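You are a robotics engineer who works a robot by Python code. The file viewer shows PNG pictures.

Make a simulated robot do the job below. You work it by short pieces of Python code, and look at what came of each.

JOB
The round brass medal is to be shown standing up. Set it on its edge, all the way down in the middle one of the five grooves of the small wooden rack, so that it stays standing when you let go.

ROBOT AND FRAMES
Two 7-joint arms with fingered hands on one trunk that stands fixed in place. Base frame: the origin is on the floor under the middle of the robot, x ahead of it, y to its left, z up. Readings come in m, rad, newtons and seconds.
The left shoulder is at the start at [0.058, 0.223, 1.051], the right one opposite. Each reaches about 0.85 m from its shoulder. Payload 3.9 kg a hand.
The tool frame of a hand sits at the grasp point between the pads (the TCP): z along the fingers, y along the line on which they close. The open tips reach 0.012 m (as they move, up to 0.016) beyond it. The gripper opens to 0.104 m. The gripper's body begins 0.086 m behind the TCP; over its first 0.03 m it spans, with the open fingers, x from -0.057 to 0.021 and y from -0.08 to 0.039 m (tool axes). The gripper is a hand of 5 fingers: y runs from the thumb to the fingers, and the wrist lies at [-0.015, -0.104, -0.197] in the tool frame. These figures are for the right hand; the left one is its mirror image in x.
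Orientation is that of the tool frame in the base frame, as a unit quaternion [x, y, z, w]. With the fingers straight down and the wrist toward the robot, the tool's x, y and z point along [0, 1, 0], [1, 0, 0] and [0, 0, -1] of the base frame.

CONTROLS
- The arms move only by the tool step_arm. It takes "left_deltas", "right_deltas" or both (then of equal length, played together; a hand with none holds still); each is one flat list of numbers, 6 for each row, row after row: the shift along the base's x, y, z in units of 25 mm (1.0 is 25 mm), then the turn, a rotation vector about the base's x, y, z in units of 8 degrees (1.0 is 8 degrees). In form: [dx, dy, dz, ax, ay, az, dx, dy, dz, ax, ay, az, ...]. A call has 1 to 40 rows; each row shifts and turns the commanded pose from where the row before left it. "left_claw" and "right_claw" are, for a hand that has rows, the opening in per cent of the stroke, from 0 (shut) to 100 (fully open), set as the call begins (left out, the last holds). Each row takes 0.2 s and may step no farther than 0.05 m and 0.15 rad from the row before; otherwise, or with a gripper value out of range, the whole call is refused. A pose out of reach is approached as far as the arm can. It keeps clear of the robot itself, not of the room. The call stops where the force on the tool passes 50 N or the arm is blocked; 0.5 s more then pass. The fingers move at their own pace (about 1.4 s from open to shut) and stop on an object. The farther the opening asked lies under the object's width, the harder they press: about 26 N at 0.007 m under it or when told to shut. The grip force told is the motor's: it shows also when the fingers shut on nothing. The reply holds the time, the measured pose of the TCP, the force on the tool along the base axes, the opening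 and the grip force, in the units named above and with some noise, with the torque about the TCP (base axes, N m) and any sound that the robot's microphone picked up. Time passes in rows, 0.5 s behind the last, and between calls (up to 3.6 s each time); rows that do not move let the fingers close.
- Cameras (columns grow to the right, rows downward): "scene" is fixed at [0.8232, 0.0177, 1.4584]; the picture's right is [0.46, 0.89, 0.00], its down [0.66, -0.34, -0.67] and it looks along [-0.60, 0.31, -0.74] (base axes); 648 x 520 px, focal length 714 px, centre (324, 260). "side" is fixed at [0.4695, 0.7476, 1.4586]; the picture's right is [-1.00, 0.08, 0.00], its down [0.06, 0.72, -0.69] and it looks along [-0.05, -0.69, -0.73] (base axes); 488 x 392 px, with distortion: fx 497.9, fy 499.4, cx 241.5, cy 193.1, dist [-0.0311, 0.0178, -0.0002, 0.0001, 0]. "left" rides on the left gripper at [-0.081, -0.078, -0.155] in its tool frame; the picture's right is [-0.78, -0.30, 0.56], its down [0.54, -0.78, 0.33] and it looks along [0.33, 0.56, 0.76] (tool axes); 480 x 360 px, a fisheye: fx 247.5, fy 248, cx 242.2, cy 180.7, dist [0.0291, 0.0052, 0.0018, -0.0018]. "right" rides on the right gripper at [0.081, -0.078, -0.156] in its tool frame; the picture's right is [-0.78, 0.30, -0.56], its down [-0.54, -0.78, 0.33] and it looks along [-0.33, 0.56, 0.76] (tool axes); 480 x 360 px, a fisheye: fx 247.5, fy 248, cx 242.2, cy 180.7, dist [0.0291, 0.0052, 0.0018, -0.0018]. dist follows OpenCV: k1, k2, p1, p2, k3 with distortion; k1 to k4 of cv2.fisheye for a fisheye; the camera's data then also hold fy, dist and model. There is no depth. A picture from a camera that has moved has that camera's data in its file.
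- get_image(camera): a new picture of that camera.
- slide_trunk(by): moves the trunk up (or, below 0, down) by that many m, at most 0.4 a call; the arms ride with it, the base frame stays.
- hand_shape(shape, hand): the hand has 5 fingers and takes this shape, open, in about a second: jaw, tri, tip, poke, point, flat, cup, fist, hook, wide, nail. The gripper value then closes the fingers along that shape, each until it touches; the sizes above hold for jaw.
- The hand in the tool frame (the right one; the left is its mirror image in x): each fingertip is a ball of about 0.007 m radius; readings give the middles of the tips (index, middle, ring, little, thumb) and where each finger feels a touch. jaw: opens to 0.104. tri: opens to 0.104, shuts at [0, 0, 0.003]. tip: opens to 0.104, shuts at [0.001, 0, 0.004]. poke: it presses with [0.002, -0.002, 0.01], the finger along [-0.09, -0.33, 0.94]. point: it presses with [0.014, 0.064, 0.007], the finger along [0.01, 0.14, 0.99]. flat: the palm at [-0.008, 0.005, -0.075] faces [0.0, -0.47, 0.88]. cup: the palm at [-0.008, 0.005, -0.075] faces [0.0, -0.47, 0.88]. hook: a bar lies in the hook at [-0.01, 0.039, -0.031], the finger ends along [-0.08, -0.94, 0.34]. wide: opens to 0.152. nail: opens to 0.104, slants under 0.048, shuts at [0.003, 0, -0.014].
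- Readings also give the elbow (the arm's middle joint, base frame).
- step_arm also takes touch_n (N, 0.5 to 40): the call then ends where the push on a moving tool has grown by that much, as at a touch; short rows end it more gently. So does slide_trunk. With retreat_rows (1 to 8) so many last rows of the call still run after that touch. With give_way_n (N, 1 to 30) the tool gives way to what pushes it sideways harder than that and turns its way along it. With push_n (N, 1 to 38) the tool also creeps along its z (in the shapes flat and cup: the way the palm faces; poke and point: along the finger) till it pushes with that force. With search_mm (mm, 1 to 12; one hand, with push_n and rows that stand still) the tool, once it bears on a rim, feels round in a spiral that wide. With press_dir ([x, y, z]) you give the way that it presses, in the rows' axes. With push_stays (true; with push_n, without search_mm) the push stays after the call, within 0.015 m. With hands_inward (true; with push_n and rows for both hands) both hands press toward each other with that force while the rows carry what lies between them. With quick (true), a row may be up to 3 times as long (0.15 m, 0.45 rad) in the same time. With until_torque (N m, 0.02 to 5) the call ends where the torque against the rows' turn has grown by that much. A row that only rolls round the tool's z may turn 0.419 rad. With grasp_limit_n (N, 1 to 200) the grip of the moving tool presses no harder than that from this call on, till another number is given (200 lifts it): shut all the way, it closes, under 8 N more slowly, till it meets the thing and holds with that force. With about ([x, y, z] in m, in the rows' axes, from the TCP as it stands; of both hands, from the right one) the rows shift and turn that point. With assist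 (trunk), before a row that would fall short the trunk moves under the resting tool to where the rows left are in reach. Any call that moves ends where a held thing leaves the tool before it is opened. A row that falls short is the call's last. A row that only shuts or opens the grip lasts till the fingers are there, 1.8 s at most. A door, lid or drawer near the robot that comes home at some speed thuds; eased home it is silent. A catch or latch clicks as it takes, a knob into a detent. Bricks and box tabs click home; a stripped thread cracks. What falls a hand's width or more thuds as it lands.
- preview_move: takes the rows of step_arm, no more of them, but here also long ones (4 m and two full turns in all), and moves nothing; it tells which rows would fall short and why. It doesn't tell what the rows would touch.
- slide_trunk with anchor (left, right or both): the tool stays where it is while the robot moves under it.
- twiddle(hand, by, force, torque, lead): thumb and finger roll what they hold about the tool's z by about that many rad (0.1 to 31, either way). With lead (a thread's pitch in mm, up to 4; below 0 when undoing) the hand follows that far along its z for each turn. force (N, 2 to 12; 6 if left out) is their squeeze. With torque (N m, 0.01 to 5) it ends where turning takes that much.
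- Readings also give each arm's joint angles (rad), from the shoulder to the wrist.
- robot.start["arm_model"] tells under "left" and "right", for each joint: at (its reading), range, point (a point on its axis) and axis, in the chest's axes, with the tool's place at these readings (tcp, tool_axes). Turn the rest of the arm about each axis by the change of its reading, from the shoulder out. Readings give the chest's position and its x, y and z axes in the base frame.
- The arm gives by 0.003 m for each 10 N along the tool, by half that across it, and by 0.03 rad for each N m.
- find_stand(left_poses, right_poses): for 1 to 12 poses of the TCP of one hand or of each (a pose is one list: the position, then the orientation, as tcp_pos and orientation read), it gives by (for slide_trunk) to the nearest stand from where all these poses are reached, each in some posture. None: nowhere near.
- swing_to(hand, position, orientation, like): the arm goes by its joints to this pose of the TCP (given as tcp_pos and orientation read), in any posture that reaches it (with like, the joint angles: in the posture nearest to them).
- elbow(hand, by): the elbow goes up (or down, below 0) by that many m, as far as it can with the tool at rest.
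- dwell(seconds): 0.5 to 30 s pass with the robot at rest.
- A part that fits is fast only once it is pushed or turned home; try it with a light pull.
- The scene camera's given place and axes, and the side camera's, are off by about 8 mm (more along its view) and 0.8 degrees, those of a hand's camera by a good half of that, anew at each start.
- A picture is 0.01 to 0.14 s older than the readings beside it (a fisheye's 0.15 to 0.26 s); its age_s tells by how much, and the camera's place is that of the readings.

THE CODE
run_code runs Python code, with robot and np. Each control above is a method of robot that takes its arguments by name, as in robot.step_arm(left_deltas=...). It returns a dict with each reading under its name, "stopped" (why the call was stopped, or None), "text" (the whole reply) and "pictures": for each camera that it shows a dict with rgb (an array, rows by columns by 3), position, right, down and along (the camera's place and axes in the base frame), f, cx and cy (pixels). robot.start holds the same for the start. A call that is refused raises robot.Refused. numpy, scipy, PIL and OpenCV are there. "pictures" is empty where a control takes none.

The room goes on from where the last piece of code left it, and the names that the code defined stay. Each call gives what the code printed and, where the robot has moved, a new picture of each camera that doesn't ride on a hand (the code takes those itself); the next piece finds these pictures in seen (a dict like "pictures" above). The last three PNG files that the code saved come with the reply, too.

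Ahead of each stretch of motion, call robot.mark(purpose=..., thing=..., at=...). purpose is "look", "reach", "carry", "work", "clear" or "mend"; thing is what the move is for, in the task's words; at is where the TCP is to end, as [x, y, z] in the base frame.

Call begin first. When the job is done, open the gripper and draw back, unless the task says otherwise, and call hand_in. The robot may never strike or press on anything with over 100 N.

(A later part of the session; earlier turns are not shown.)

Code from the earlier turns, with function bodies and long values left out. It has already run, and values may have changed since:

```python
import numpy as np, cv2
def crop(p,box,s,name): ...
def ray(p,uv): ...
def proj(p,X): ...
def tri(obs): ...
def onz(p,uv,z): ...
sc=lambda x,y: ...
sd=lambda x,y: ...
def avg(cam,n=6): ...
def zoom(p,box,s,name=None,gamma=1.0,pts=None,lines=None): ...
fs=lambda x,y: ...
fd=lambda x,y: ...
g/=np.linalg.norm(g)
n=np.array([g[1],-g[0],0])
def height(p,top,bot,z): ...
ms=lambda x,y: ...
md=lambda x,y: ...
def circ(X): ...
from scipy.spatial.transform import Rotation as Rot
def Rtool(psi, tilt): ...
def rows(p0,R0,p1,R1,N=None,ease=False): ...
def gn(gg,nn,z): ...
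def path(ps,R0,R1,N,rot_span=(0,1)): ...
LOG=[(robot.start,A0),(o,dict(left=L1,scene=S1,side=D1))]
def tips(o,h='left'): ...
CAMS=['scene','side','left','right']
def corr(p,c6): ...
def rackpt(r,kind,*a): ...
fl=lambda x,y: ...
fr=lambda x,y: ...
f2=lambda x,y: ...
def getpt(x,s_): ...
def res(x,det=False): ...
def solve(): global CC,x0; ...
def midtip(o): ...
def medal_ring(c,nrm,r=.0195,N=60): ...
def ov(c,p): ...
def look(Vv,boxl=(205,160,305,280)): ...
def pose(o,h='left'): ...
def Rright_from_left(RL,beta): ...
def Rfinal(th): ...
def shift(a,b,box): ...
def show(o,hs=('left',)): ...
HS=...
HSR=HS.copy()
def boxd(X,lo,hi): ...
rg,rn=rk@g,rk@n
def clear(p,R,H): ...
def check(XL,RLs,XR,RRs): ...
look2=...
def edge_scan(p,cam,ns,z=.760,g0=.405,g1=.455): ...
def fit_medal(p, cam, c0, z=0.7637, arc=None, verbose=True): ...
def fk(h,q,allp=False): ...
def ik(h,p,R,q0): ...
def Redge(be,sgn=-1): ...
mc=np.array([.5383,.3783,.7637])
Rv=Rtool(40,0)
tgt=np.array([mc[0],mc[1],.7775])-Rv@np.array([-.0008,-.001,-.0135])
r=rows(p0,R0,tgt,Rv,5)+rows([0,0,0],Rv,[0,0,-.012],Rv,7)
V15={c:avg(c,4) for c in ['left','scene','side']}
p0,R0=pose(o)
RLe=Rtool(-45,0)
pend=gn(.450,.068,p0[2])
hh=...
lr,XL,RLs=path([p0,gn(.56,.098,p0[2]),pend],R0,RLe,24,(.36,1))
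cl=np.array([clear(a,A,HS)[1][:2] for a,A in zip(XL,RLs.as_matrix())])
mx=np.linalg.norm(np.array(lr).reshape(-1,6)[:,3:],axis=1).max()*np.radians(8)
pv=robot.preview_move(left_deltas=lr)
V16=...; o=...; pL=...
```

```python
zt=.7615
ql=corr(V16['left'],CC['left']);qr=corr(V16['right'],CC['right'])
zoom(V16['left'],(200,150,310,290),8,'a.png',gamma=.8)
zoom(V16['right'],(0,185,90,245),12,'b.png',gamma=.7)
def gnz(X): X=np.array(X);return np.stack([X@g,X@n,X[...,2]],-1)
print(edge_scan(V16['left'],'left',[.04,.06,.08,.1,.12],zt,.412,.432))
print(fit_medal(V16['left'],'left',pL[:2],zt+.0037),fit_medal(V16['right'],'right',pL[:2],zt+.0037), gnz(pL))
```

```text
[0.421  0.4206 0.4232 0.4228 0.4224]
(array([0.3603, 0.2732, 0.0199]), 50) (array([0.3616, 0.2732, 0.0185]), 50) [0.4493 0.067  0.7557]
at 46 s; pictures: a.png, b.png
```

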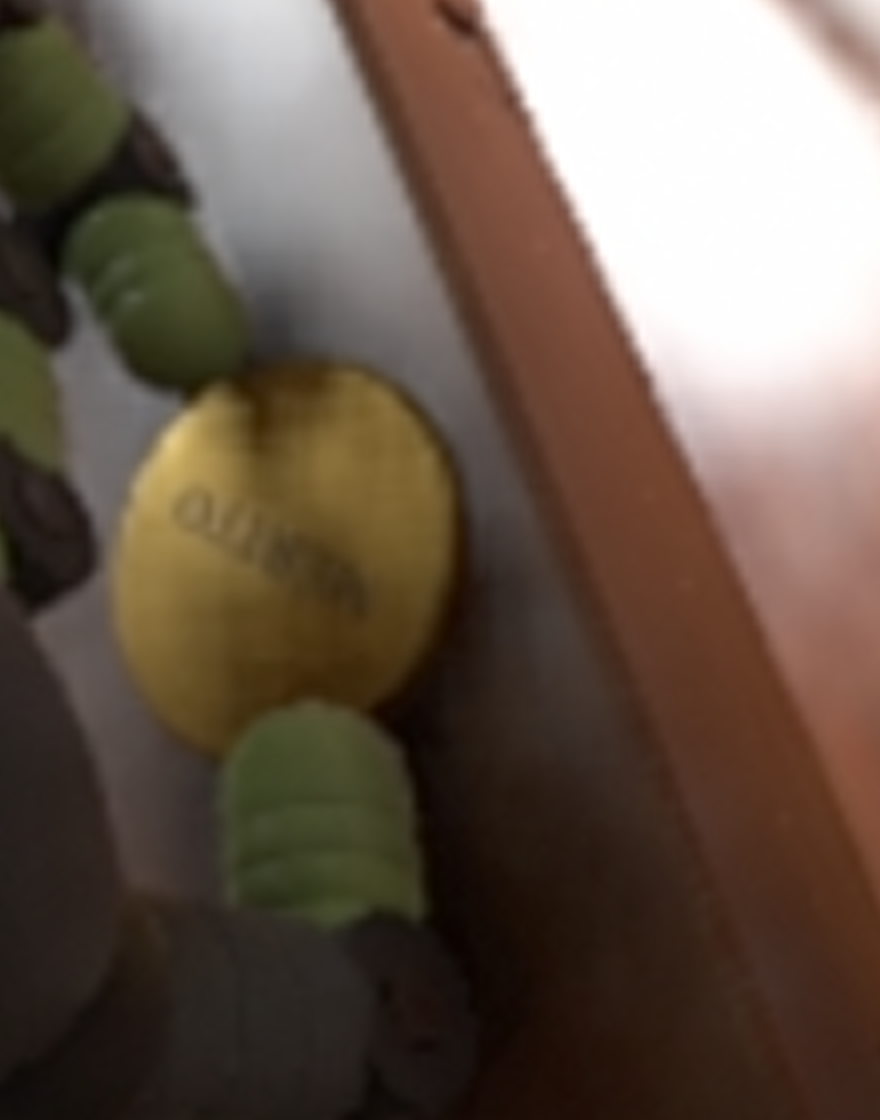

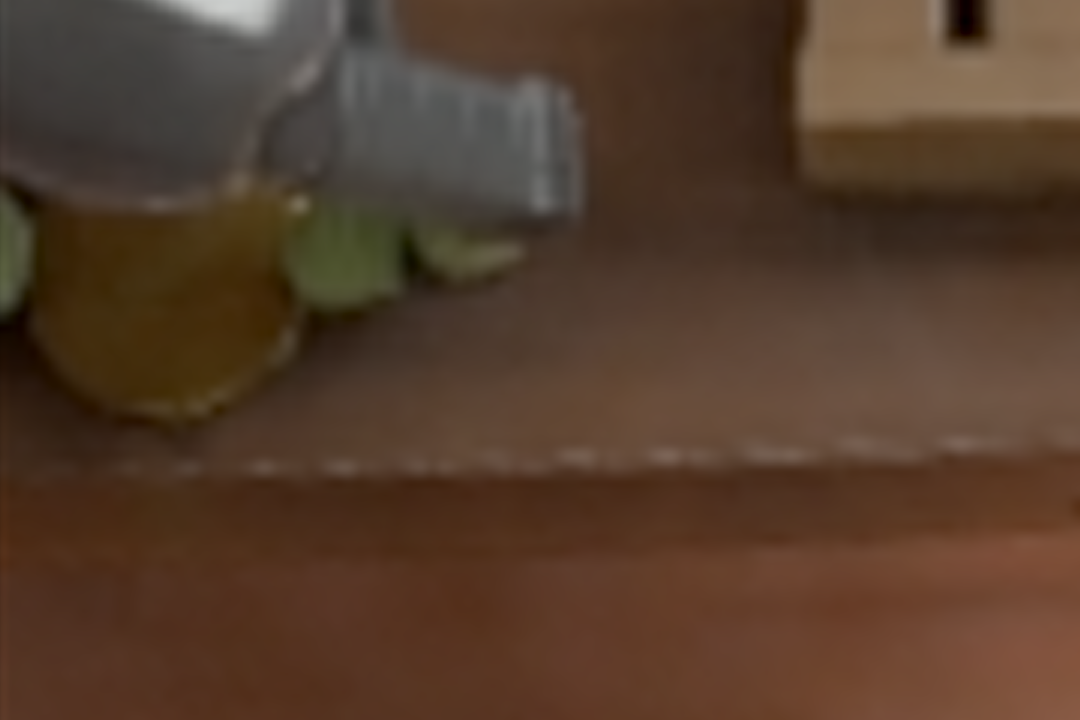

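```python
pL,RL=pose(o);pR,RR=pose(o,'right')
RRe=Redge(36);gE=.4215
pinch=gn(gE-.0095,.0655,.7635)
pre=pinch-.003*RRe[:,2]-.032*RRe[:,2]
rr,XR,RRs=path([pR,gn(.325,.17,.84),pre],RR,RRe,20,(0,.9))
def clear(p,R,H):
    X=p+H[:,:3]@R.T
    return X,[(boxd(X,[.615,-.2,.7],[.8,.025,.9])-H[:,3]).min(),(boxd(X,[rg-.04,rn-.07,.7],[rg+.04,rn+.07,.785])-H[:,3]).min(),(boxd(X,[.421,-.4,.6],[1,.8,.761])-H[:,3]).min()]
check([pL]*21,Rot.from_matrix([RL]*21),XR,RRs)
print('final config');check([pL-.023*g],Rot.from_matrix([RL]),[pinch-.003*RRe[:,2]],Rot.from_matrix([RRe]))
mx=np.linalg.norm(np.array(rr).reshape(-1,6)[:,3:],axis=1).max()*np.radians(8);print(mx)
RF=Rfinal(30)
ex=rows(pre,RRe,pre+.032*RRe[:,2],RRe,1)
pv=robot.preview_move(right_deltas=rr+ex);print(pv['text'])
```

```text
L [ 0.105  0.035 -0.   ] R [0.387 0.231 0.24 ] hh 0.251
L [ 0.105  0.035 -0.   ] R [0.384 0.225 0.234] hh 0.244
L [ 0.105  0.035 -0.   ] R [0.379 0.218 0.225] hh 0.235
L [ 0.105  0.035 -0.   ] R [0.375 0.209 0.215] hh 0.224
L [ 0.105  0.035 -0.   ] R [0.369 0.199 0.203] hh 0.212
L [ 0.105  0.035 -0.   ] R [0.364 0.188 0.19 ] hh 0.199
L [ 0.105  0.035 -0.   ] R [0.358 0.178 0.176] hh 0.186
L [ 0.105  0.035 -0.   ] R [0.351 0.167 0.163] hh 0.173
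L [ 0.105  0.035 -0.   ] R [0.344 0.158 0.149] hh 0.159
L [ 0.105  0.035 -0.   ] R [0.336 0.148 0.136] hh 0.146
L [ 0.105  0.035 -0.   ] R [0.328 0.139 0.123] hh 0.132
L [ 0.105  0.035 -0.   ] R [0.319 0.131 0.111] hh 0.119
L [ 0.105  0.035 -0.   ] R [0.308 0.122 0.098] hh 0.106
L [ 0.105  0.035 -0.   ] R [0.296 0.113 0.086] hh 0.093
L [ 0.105  0.035 -0.   ] R [0.284 0.105 0.074] hh 0.080
L [ 0.105  0.035 -0.   ] R [0.272 0.099 0.063] hh 0.070
L [ 0.105  0.035 -0.   ] R [0.261 0.096 0.052] hh 0.061
L [ 0.105  0.035 -0.   ] R [0.25  0.093 0.044] hh 0.053
L [ 0.105  0.035 -0.   ] R [0.241 0.092 0.036] hh 0.049
L [ 0.105  0.035 -0.   ] R [0.233 0.092 0.031] hh 0.047
L [ 0.105  0.035 -0.   ] R [0.228 0.093 0.026] hh 0.046
final config
L [ 0.128  0.047 -0.   ] R [0.198 0.084 0.   ] hh 0.014
0.16609098759100974
every row is in reach
right fingertips at the last pose, as now bent (base frame): [[0.334, 0.248, 0.745], [0.317, 0.199, 0.768], [0.3, 0.194, 0.771], [0.287, 0.19, 0.772], [0.334, 0.247, 0.784]]
at 46 s; pictures: scene, side
```

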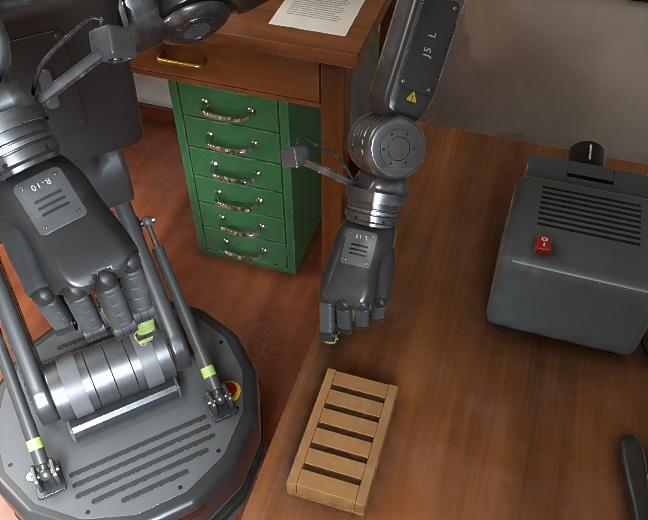

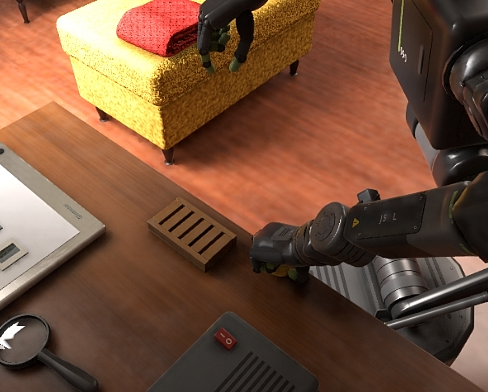

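```python
rr,XR,RRs=path([pR,gn(.325,.17,.84),pre],RR,RRe,22,(0,.96))
mx=np.linalg.norm(np.array(rr).reshape(-1,6)[:,3:],axis=1).max()*np.radians(8);print(mx)
pv=robot.preview_move(right_deltas=rr+ex);print(pv['text'].split('\n')[0])
if 'every row is in reach' in pv['text'] and mx<.15:
    robot.mark(purpose="reach",thing="round brass medal",at=[float(v) for v in pinch-.003*RRe[:,2]])
    o=robot.step_arm(right_deltas=rr+[0]*6,right_claw=18);show(o,('left','right'))
    print('pre',pre,'rot err',np.degrees(Rot.from_matrix(pose(o,'right')[1]@RRe.T).as_rotvec()))
    V17={c:avg(c,4) for c in CAMS};LOG.append((o,V17));pL,RL=pose(o);look2(V17,o,pL+RL@np.array([-.002,0,-.0085]))
```

```text
0.14161164402421855
every row is in reach
stopped: None
t: 51.3
left_tcp_pos: [0.362, 0.274, 0.7554]
left_orientation: [0.924, 0.382, 0.0, 0.002]
left_wrist_force: [0.8, -0.3, 2.7]
left_torque: [0.02, -0.04, 0.0]
left_gripper_width: 0.0344
left_finger_force: 4.0
left_shape: nail
left_fingertips: [[-0.002, 0.0239, -0.0151], [0.0087, -0.0036, -0.0548], [0.0255, -0.005, -0.062], [0.036, -0.0072, -0.068], [-0.0016, -0.0261, -0.0149]]
left_touch: [[-0.0004, 0.0185, -0.0094], -, -, -, [-0.0017, -0.0204, -0.0079]]
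left_joint angles: [-0.428, 2.112, -0.103, 2.297, 0.536, -0.115, 1.004]
right_tcp_pos: [0.3286, 0.2127, 0.7639]
right_orientation: [0.706, -0.055, 0.054, -0.704]
right_wrist_force: [-0.1, -0.6, 0.3]
right_torque: [-0.03, 0.01, 0.01]
right_gripper_width: 0.0184
right_finger_force: 0.1
right_shape: tip
right_fingertips: [[0.0, 0.0156, 0.0033], [-0.0098, -0.0037, -0.047], [-0.0247, -0.0066, -0.0548], [-0.0358, -0.0083, -0.062], [0.0005, -0.0174, 0.0038]]
right_joint angles: [0.771, 0.209, -1.306, 1.981, -2.534, 0.96, 0.084]
right joints allow a turn about the tool's z of: [4.189, -0.175]
left index [0.3774 0.2557 0.7706] thumb [0.3424 0.2914 0.7702] mid [0.3599 0.2736 0.7704]
right index [0.3291 0.2159 0.7483] thumb [0.3297 0.2164 0.7813] mid [0.3294 0.2162 0.7648]
pre [0.3297 0.2138 0.7635] rot err [-0.1552  0.0935  0.1591]
scene origin [290 265] scale 7
side origin [246 230] scale 10
left origin [165 149] scale 5
right origin [117 156] scale 5
at 51 s; pictures: scene, side, a.png
```

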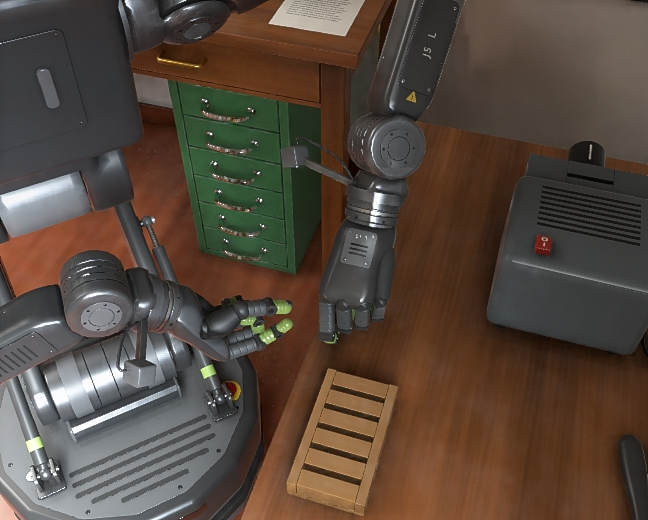

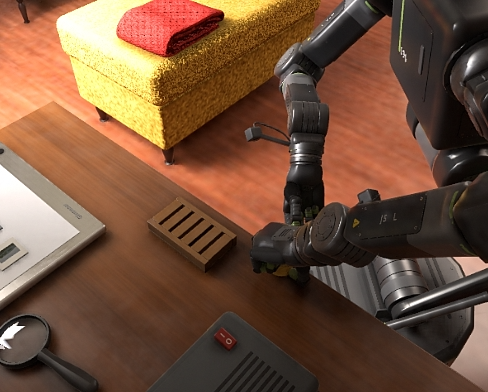

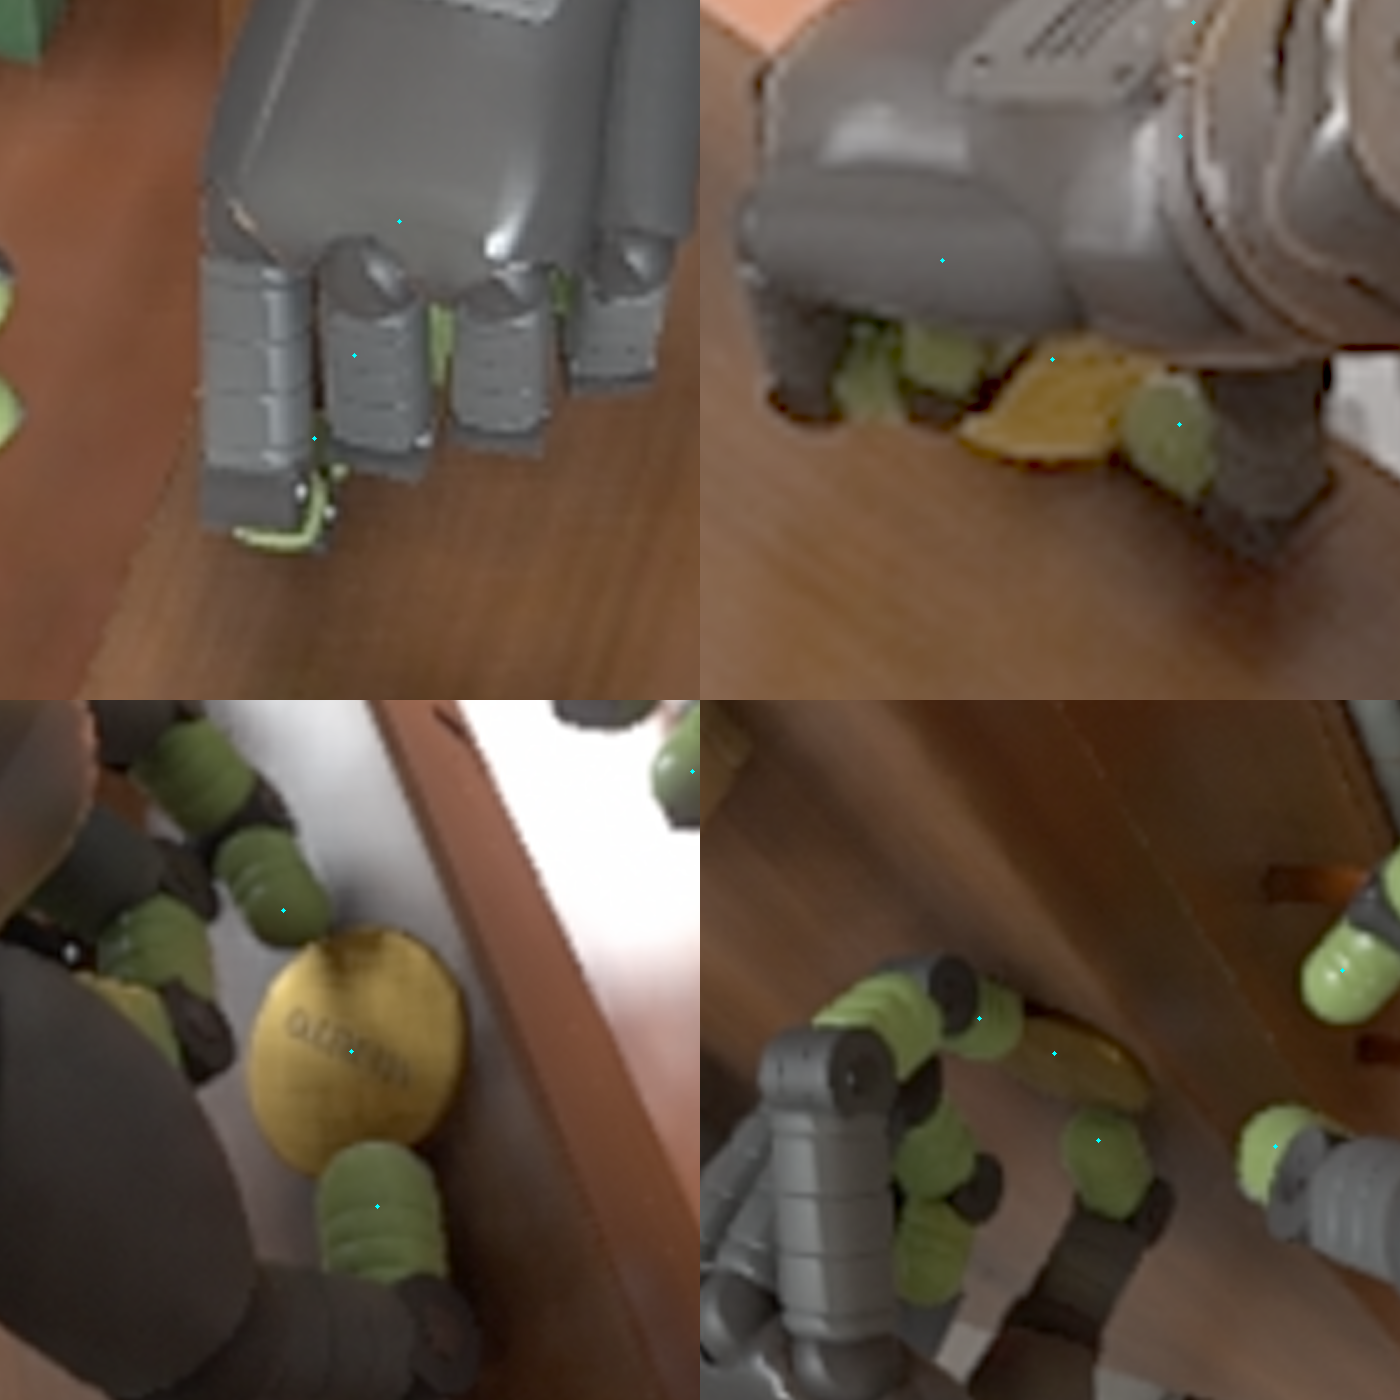

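```python
robot.mark(purpose="carry",thing="round brass medal",at=[float(v) for v in pL-.022*g])
o=robot.step_arm(left_deltas=rows([0,0,0],RL,-.022*g,RL,6,True));show(o,('left','right'))
V18={c:avg(c,5) for c in CAMS};LOG.append((o,V18));pL,RL=pose(o)
mfit,_=fit_medal(V18['left'],'left',pL[:2]-.001*g[:2],zt+.0037);mc=np.array([mfit[0],mfit[1],zt+.0037]);print('medal',gnz(mc),mfit,'tcp',gnz(pL))
print('edge',edge_scan(V18['left'],'left',[.02,.03,.11,.12,.14],zt,.412,.432))
edge=np.array([gn(.4215,k,zt) for k in np.linspace(0,.15,20)])
look2(V18,o,mc,lines=[medal_ring(mc,[0,0,1],.0199),edge])
```

```text
stopped: None
t: 52.7
left_tcp_pos: [0.3467, 0.2586, 0.7543]
left_orientation: [0.924, 0.383, -0.001, 0.003]
left_wrist_force: [0.7, 0.8, 3.5]
left_torque: [-0.03, -0.03, 0.03]
left_gripper_width: 0.0345
left_finger_force: 4.1
left_shape: nail
left_fingertips: [[-0.002, 0.0239, -0.0151], [0.0087, -0.0036, -0.0548], [0.0255, -0.005, -0.062], [0.036, -0.0072, -0.068], [-0.0016, -0.0261, -0.0149]]
left_touch: [[-0.0015, 0.019, -0.009], -, -, -, [-0.0008, -0.0209, -0.0081]]
left_joint angles: [-0.431, 2.068, -0.08, 2.367, 0.522, -0.204, 1.002]
right_tcp_pos: [0.3285, 0.2128, 0.764]
right_orientation: [0.706, -0.055, 0.054, -0.704]
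right_wrist_force: [1.1, 0.1, -0.5]
right_torque: [0.01, -0.03, -0.01]
right_gripper_width: 0.0184
right_finger_force: 0.0
right_shape: tip
right_fingertips: [[0.0, 0.0156, 0.0033], [-0.0098, -0.0037, -0.047], [-0.0247, -0.0066, -0.0548], [-0.0358, -0.0083, -0.062], [0.0005, -0.0174, 0.0038]]
right_joint angles: [0.771, 0.209, -1.306, 1.981, -2.534, 0.96, 0.084]
left joints allow a turn about the tool's z of: [4.538, -0.349]
left index [0.3622 0.2404 0.7695] thumb [0.3271 0.276  0.7691] mid [0.3446 0.2582 0.7693]
right index [0.329  0.216  0.7484] thumb [0.3296 0.2165 0.7814] mid [0.3293 0.2163 0.7649]
medal [0.4248 0.0652 0.7652] [0.344  0.2577 0.0199] tcp [0.4274 0.0665 0.7543]
edge [0.42   0.4222 0.4214 0.4214 0.4214]
scene origin [273 260] scale 7
side origin [254 222] scale 10
left origin [164 148] scale 5
right origin [136 161] scale 5
at 53 s; pictures: scene, side, a.png
```

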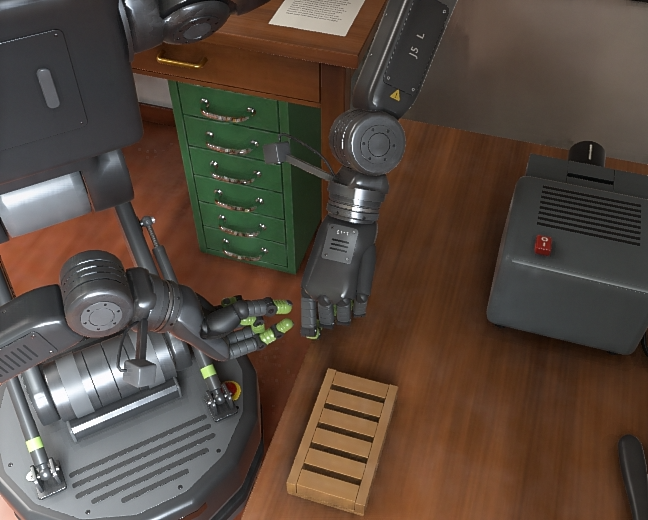

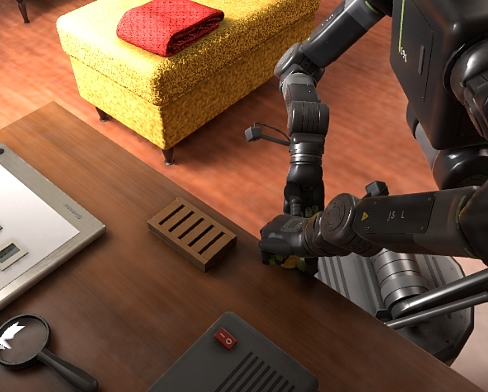

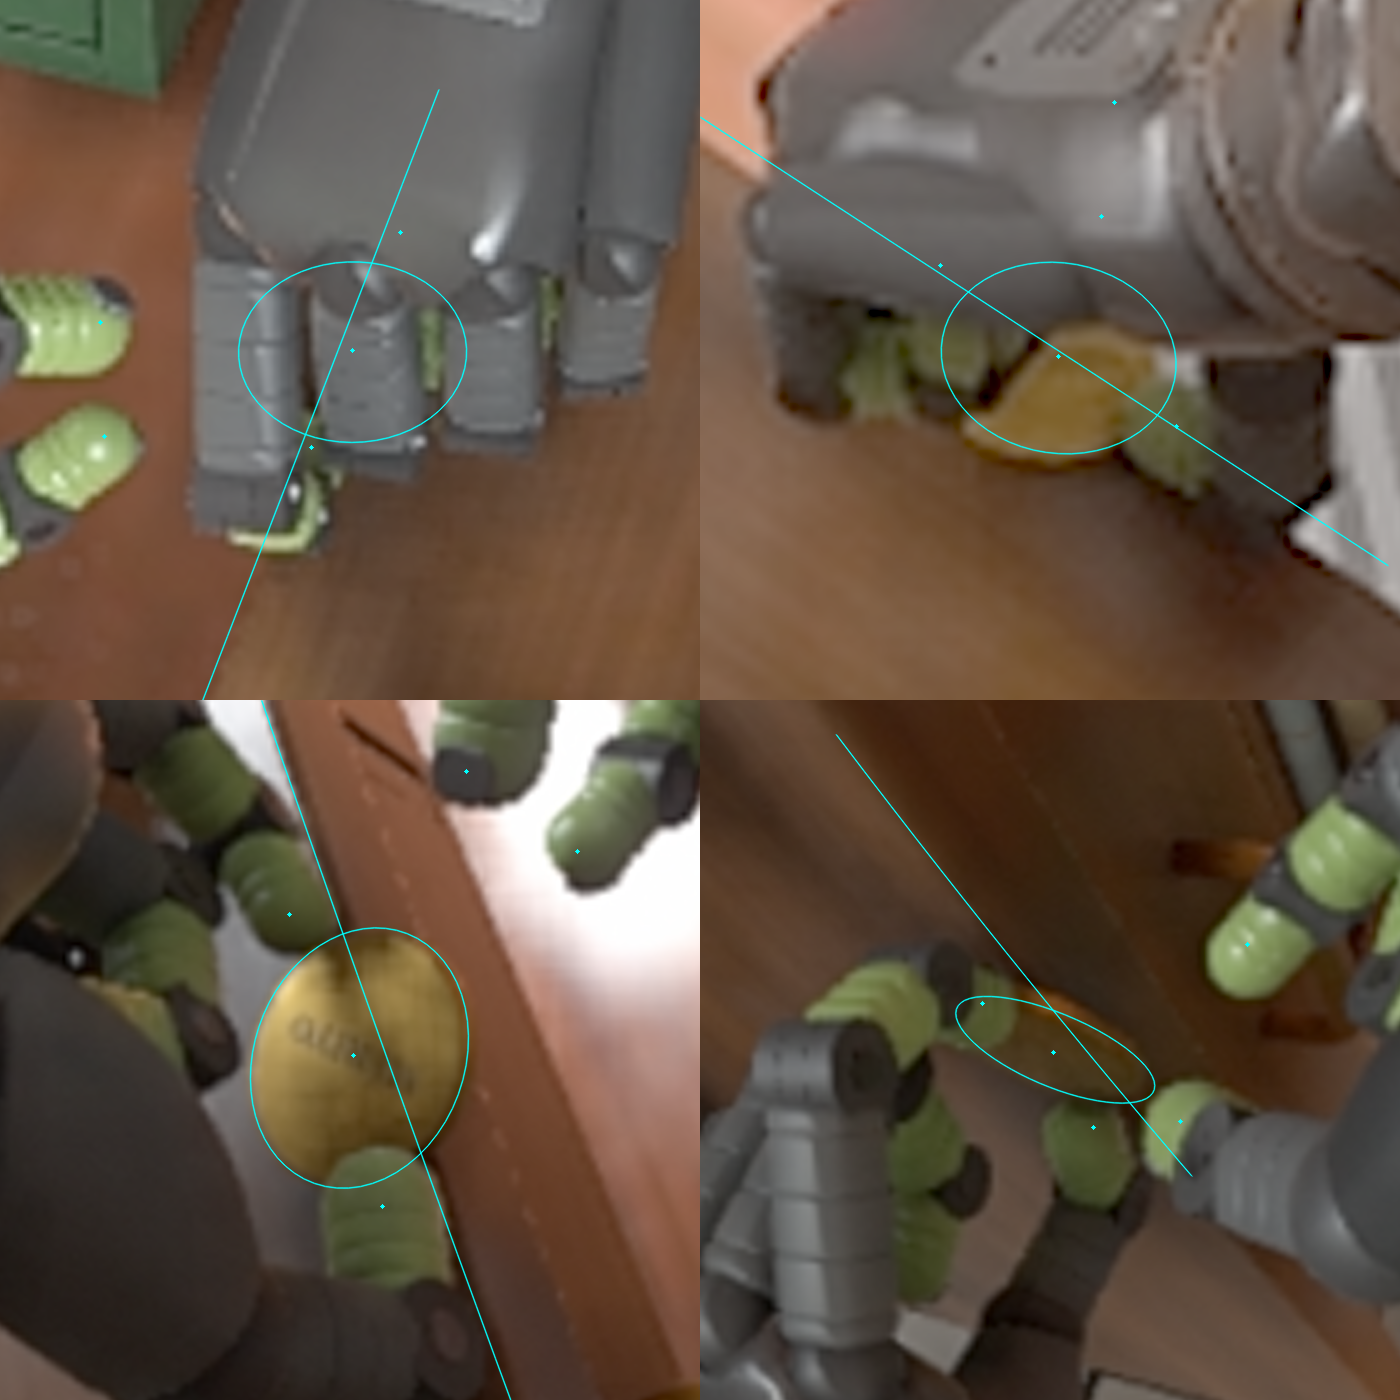

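```python
pR,RR=pose(o,'right');TR=tips(o,'right');mid=(TR[0]+TR[4])/2
pinch=gn(.4118,.0655,.763)
robot.mark(purpose="reach",thing="round brass medal",at=[float(v) for v in pR+pinch-mid])
o=robot.step_arm(right_deltas=rows(mid,RR,pinch,RR,7,True),touch_n=3);show(o,('left','right'))
V19={c:avg(c,5) for c in CAMS};LOG.append((o,V19));pL,RL=pose(o)
TR=tips(o,'right');print('right tips',gnz(TR[[0,4]]))
look2(V19,o,mc,lines=[medal_ring(mc,[0,0,1],.0199),edge])
```

```text
stopped: None
t: 54.6
left_tcp_pos: [0.3463, 0.2582, 0.7543]
left_orientation: [0.924, 0.383, -0.001, 0.003]
left_wrist_force: [0.0, 0.1, 4.2]
left_torque: [-0.06, 0.01, -0.02]
left_gripper_width: 0.0345
left_finger_force: 4.0
left_shape: nail
left_fingertips: [[-0.002, 0.0239, -0.0151], [0.0087, -0.0036, -0.0548], [0.0255, -0.005, -0.062], [0.036, -0.0072, -0.068], [-0.0016, -0.0261, -0.0149]]
left_touch: [[-0.0003, 0.019, -0.0092], -, -, -, [-0.0003, -0.0201, -0.0085]]
left_joint angles: [-0.431, 2.066, -0.08, 2.368, 0.52, -0.204, 1.002]
right_tcp_pos: [0.3331, 0.2457, 0.7622]
right_orientation: [0.706, -0.055, 0.054, -0.705]
right_wrist_force: [0.2, -0.4, -0.2]
right_torque: [0.0, -0.01, 0.01]
right_gripper_width: 0.0184
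right_finger_force: 0.0
right_shape: tip
right_fingertips: [[0.0, 0.0156, 0.0033], [-0.0098, -0.0037, -0.047], [-0.0247, -0.0066, -0.0548], [-0.0358, -0.0083, -0.062], [0.0005, -0.0174, 0.0038]]
right_joint angles: [0.782, 0.108, -1.312, 1.88, -2.55, 0.958, 0.082]
right joints allow a turn about the tool's z of: [2.967, -0.175]
left index [0.3618 0.24   0.7695] thumb [0.3267 0.2756 0.7691] mid [0.3442 0.2578 0.7693]
right index [0.3336 0.2489 0.7466] thumb [0.3342 0.2494 0.7796] mid [0.3339 0.2492 0.7631]
right tips [[0.4113 0.0639 0.7466]
 [0.4121 0.064  0.7796]]
scene origin [273 260] scale 7
side origin [254 222] scale 10
left origin [163 149] scale 5
right origin [152 155] scale 5
at 55 s; pictures: scene, side, a.png
```

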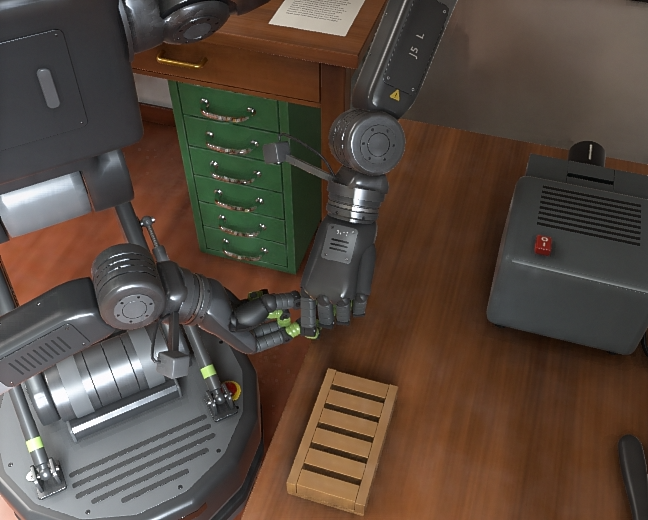

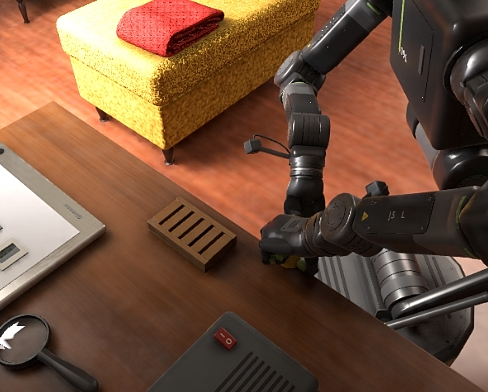

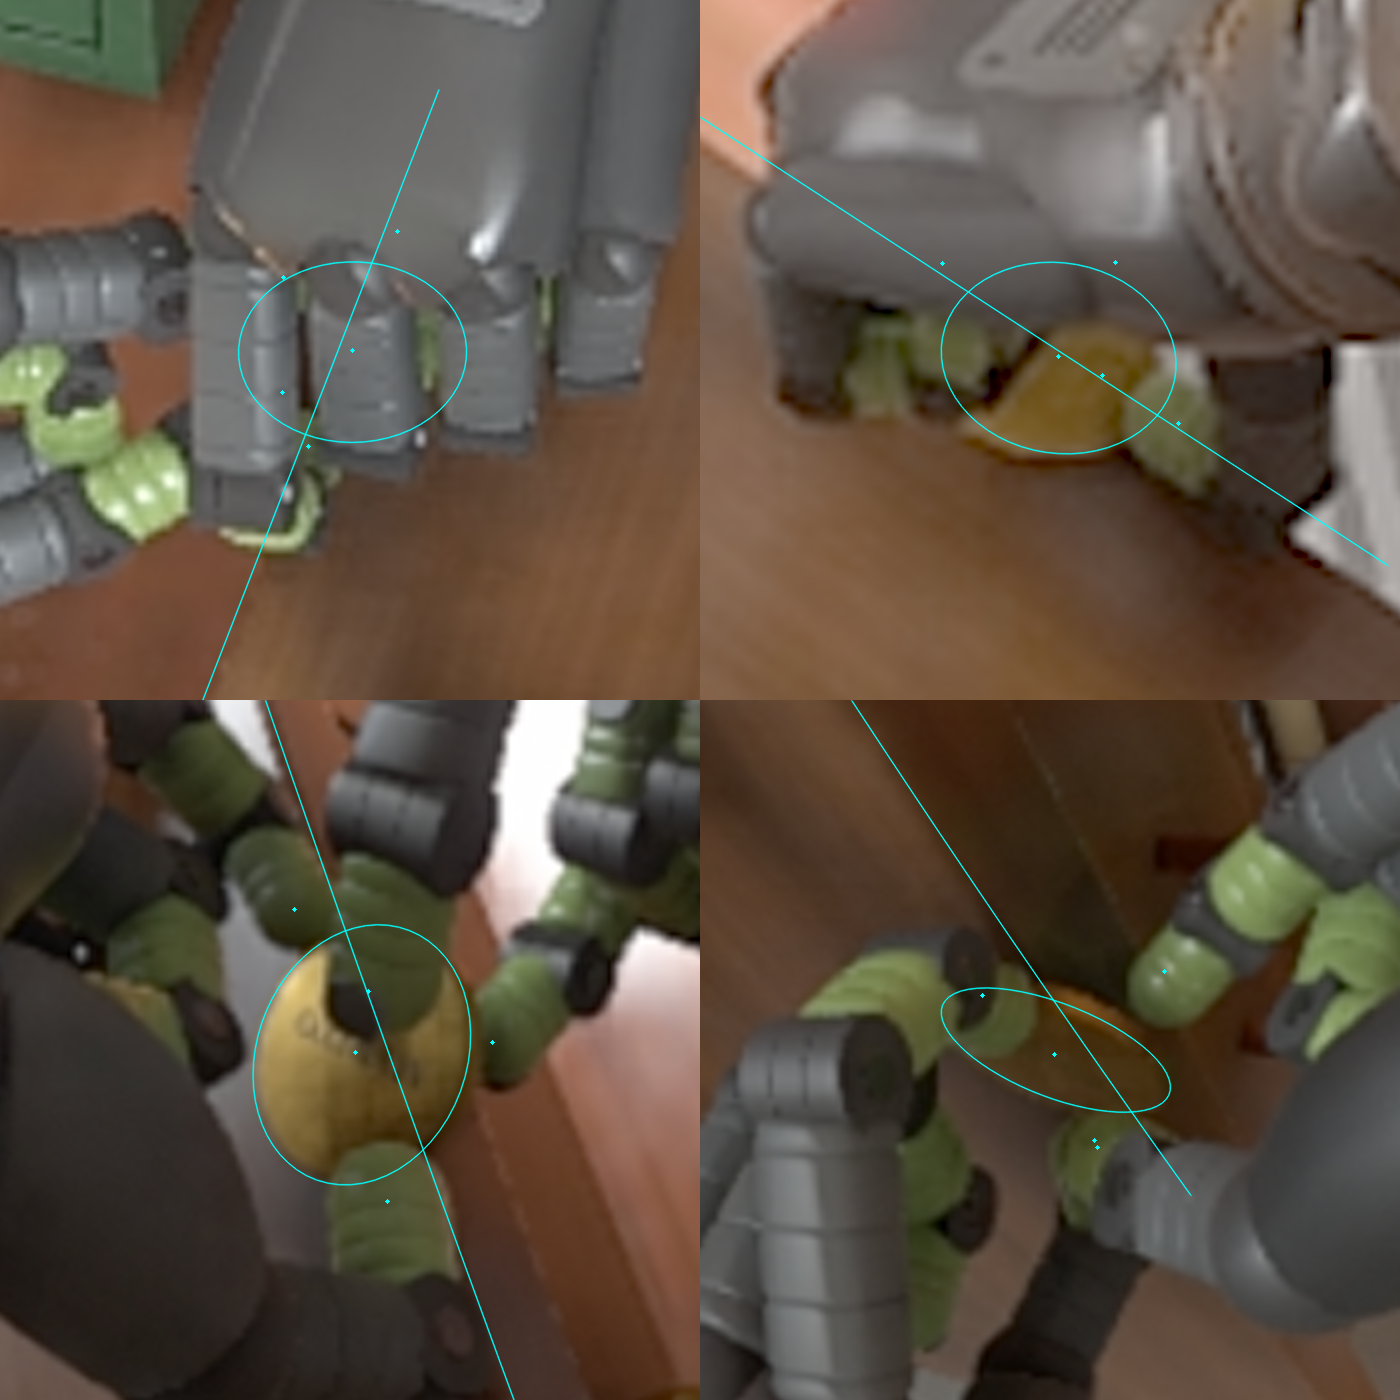

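```python
sh=.001*g+.001*n
o=robot.step_arm(right_deltas=list(sh/.025)+[0,0,0]+[0]*24,right_claw=0,grasp_limit_n=10);show(o,('left','right'))
V20={c:avg(c,4) for c in CAMS};LOG.append((o,V20));pL,RL=pose(o)
TR=tips(o,'right');print('right tips',gnz(TR[[0,4]]))
look2(V20,o,mc,lines=[medal_ring(mc,[0,0,1],.0199)])
```

```text
stopped: None
t: 56.1
left_tcp_pos: [0.3464, 0.2582, 0.7544]
left_orientation: [0.924, 0.383, -0.001, 0.003]
left_wrist_force: [1.4, -0.7, 3.3]
left_mean force: [0.08, -0.02, 3.52]
left_torque: [-0.02, 0.0, 0.01]
left_gripper_width: 0.0345
left_finger_force: 4.2
left_shape: nail
left_fingertips: [[-0.002, 0.0239, -0.0151], [0.0087, -0.0036, -0.0548], [0.0255, -0.005, -0.062], [0.036, -0.0072, -0.068], [-0.0016, -0.0261, -0.0149]]
left_touch: [[-0.0009, 0.0187, -0.0087], -, -, -, [-0.0009, -0.0211, -0.0084]]
left_joint angles: [-0.431, 2.066, -0.079, 2.368, 0.52, -0.204, 1.002]
right_tcp_pos: [0.3347, 0.2448, 0.7625]
right_orientation: [0.706, -0.056, 0.053, -0.704]
right_wrist_force: [-1.1, 0.8, 0.5]
right_mean force: [-0.27, -0.11, 0.07]
right_torque: [0.0, 0.06, 0.0]
right_gripper_width: 0.0
right_finger_force: 10.3
right_shape: tip
right_fingertips: [[0.003, 0.0066, 0.0048], [-0.0093, -0.0043, -0.0499], [-0.0251, -0.0071, -0.0579], [-0.0363, -0.0077, -0.065], [-0.0006, -0.0076, 0.003]]
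right_touch: [[0.0035, 0.0019, 0.004], -, -, -, [0.0003, -0.0015, 0.0026]]
right_joint angles: [0.784, 0.112, -1.312, 1.878, -2.545, 0.956, 0.079]
right joints allow a turn about the tool's z of: [2.967, -0.175]
left index [0.3619 0.24   0.7696] thumb [0.3268 0.2756 0.7692] mid [0.3443 0.2578 0.7694]
right index [0.3384 0.2491 0.7559] thumb [0.3346 0.2479 0.7701] mid [0.3365 0.2485 0.763 ]
right tips [[0.4147 0.0673 0.7559]
 [0.4112 0.0654 0.7701]]
scene origin [273 260] scale 7
side origin [254 222] scale 10
left origin [164 149] scale 5
right origin [154 158] scale 5
at 56 s; pictures: scene, side, a.png
```

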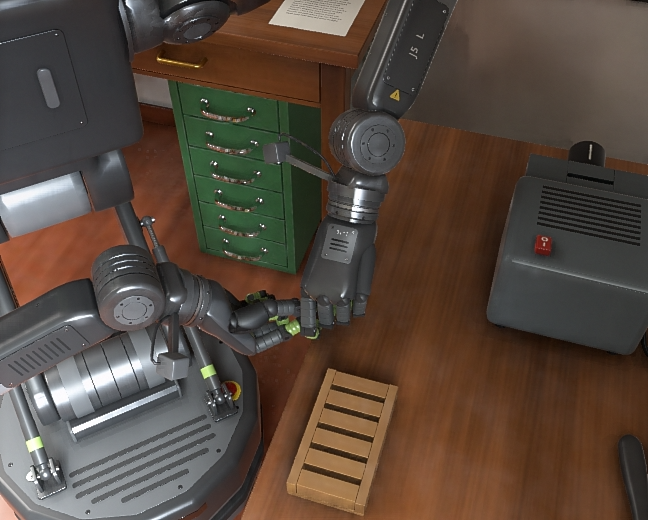

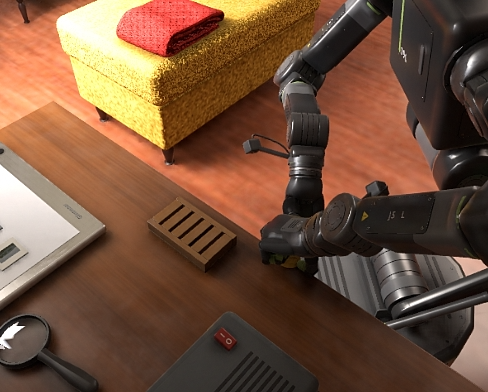

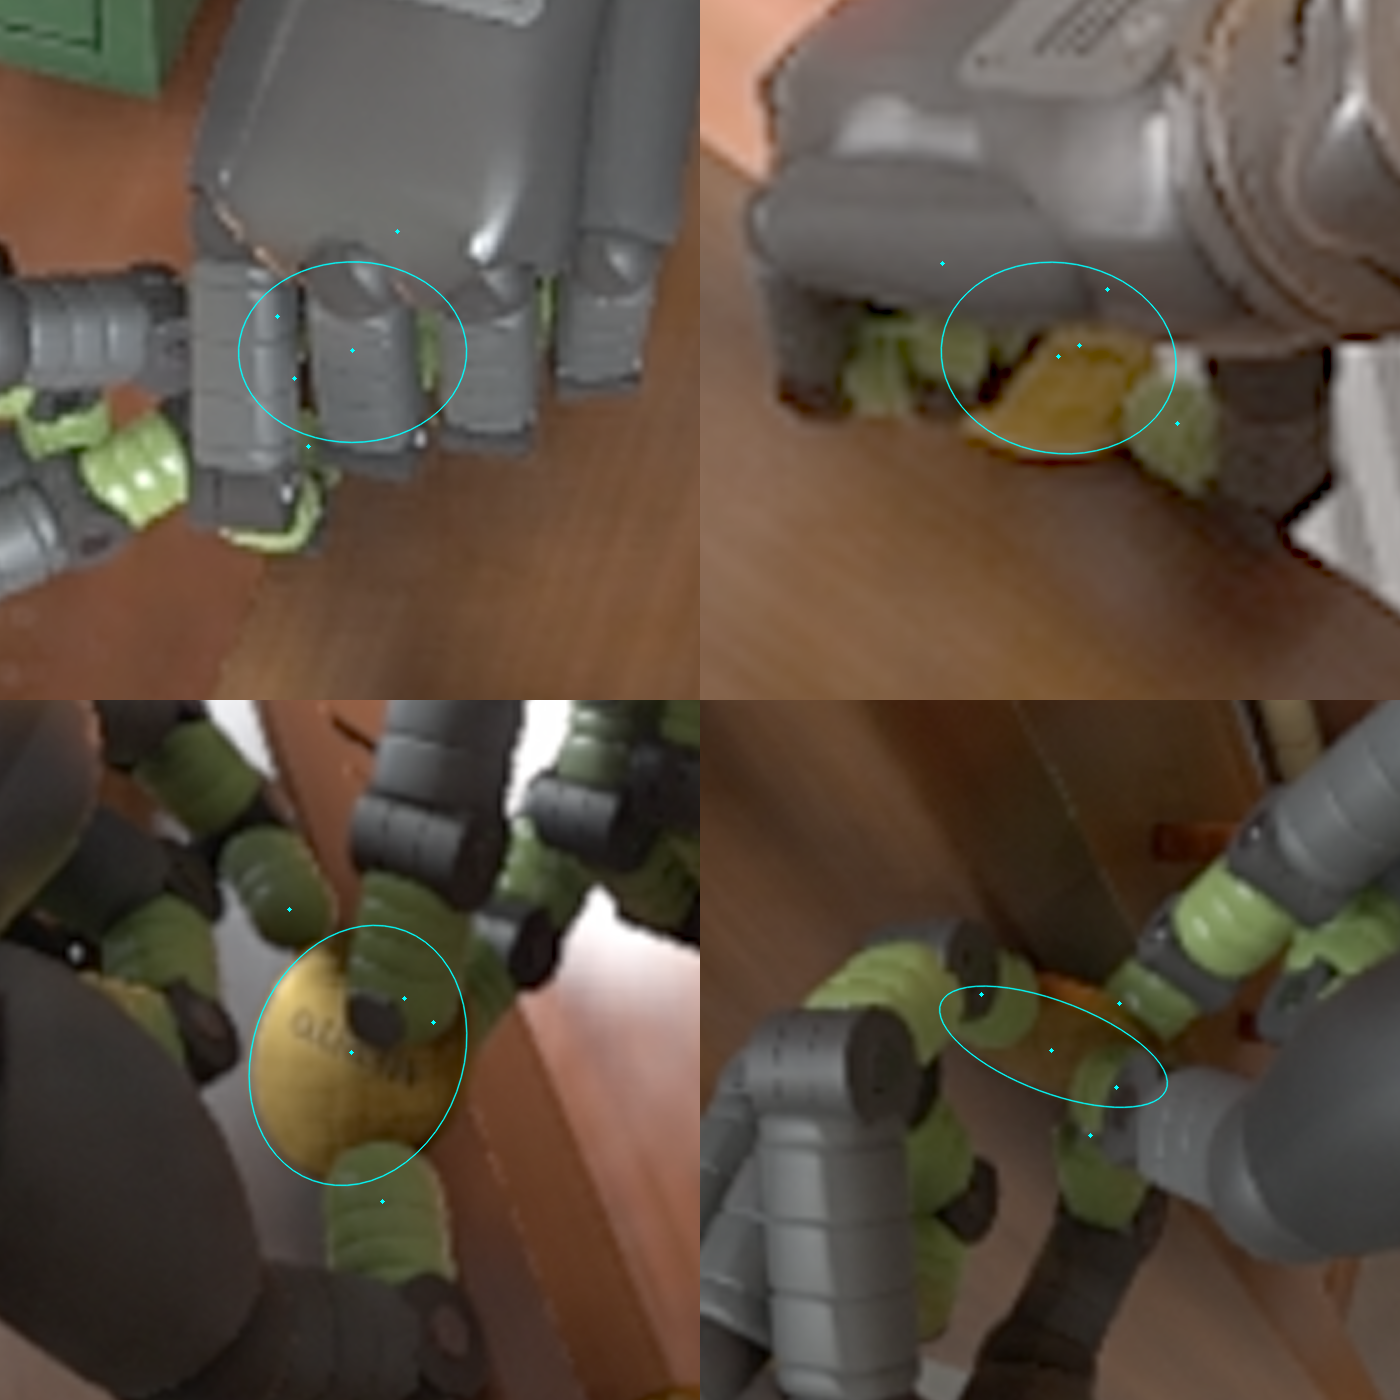

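```python
pL,RL=pose(o)
park=gn(.45,-.045,.885)
lr,XL,RLs=path([pL,pL+gn(.008,-.003,.035),park],RL,RL,10)
pR,RR=pose(o,'right')
check(XL,RLs,[pR]*11,Rot.from_matrix([RR]*11))
pv=robot.preview_move(left_deltas=lr);print(pv['text'].split('\n')[0])
if 'every row is in reach' in pv['text']:
    robot.mark(purpose="clear",thing="round brass medal",at=[float(v) for v in park])
    o=robot.step_arm(left_deltas=[0]*12+lr,left_claw=47);show(o,('left','right'))
    V21={c:avg(c,6) for c in CAMS};LOG.append((o,V21))
    look2(V21,o,mc,lines=[medal_ring(mc,[0,0,1],.0199)])
```

```text
L [ 0.127  0.047 -0.001] R [0.198 0.084 0.001] hh 0.015
L [0.125 0.049 0.009] R [0.198 0.084 0.001] hh 0.014
L [0.122 0.051 0.024] R [0.198 0.084 0.001] hh 0.017
L [0.118 0.061 0.042] R [0.198 0.084 0.001] hh 0.022
L [0.115 0.077 0.06 ] R [0.198 0.084 0.001] hh 0.033
L [0.114 0.098 0.076] R [0.198 0.084 0.001] hh 0.047
L [0.111 0.121 0.092] R [0.198 0.084 0.001] hh 0.065
L [0.109 0.144 0.105] R [0.198 0.084 0.001] hh 0.084
L [0.109 0.165 0.115] R [0.198 0.084 0.001] hh 0.101
L [0.109 0.182 0.124] R [0.198 0.084 0.001] hh 0.116
L [0.11  0.194 0.129] R [0.198 0.084 0.001] hh 0.126
every row is in reach
stopped: None
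t: 60.4
left_tcp_pos: [0.2843, 0.3527, 0.8826]
left_orientation: [0.924, 0.382, 0.0, 0.001]
left_wrist_force: [0.4, 0.6, -0.1]
left_torque: [-0.01, -0.01, -0.01]
left_gripper_width: 0.0491
left_finger_force: 0.1
left_shape: nail
left_fingertips: [[-0.0008, 0.0313, -0.0134], [0.0084, -0.0039, -0.0465], [0.0252, -0.0071, -0.0547], [0.0362, -0.0091, -0.0626], [-0.0014, -0.0322, -0.0142]]
left_joint angles: [0.298, 2.553, -0.81, 2.384, 0.328, 0.471, 1.213]
right_tcp_pos: [0.3349, 0.2447, 0.7628]
right_orientation: [0.705, -0.056, 0.055, -0.704]
right_wrist_force: [-1.2, -0.1, 0.5]
right_torque: [-0.01, -0.01, 0.0]
right_gripper_width: 0.0
right_finger_force: 10.1
right_shape: tip
right_fingertips: [[0.003, 0.0066, 0.0048], [-0.0091, -0.0031, -0.058], [-0.0249, -0.0038, -0.066], [-0.0374, -0.0057, -0.0695], [0.0004, -0.0069, 0.0035]]
right_touch: [[0.0026, 0.002, 0.0037], -, -, -, [0.0017, -0.0028, 0.0027]]
right_joint angles: [0.784, 0.112, -1.311, 1.878, -2.545, 0.955, 0.079]
left joints allow a turn about the tool's z of: [3.665, -0.349]
left index [0.3058 0.33   0.8961] thumb [0.2606 0.3745 0.8967] mid [0.2832 0.3523 0.8964]
right index [0.3386 0.249  0.7562] thumb [0.3359 0.2481 0.7697] mid [0.3372 0.2485 0.7629]
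scene origin [273 260] scale 7
side origin [254 222] scale 10
left origin [209  90] scale 5
right origin [154 157] scale 5
at 60 s; pictures: scene, side, a.png
```

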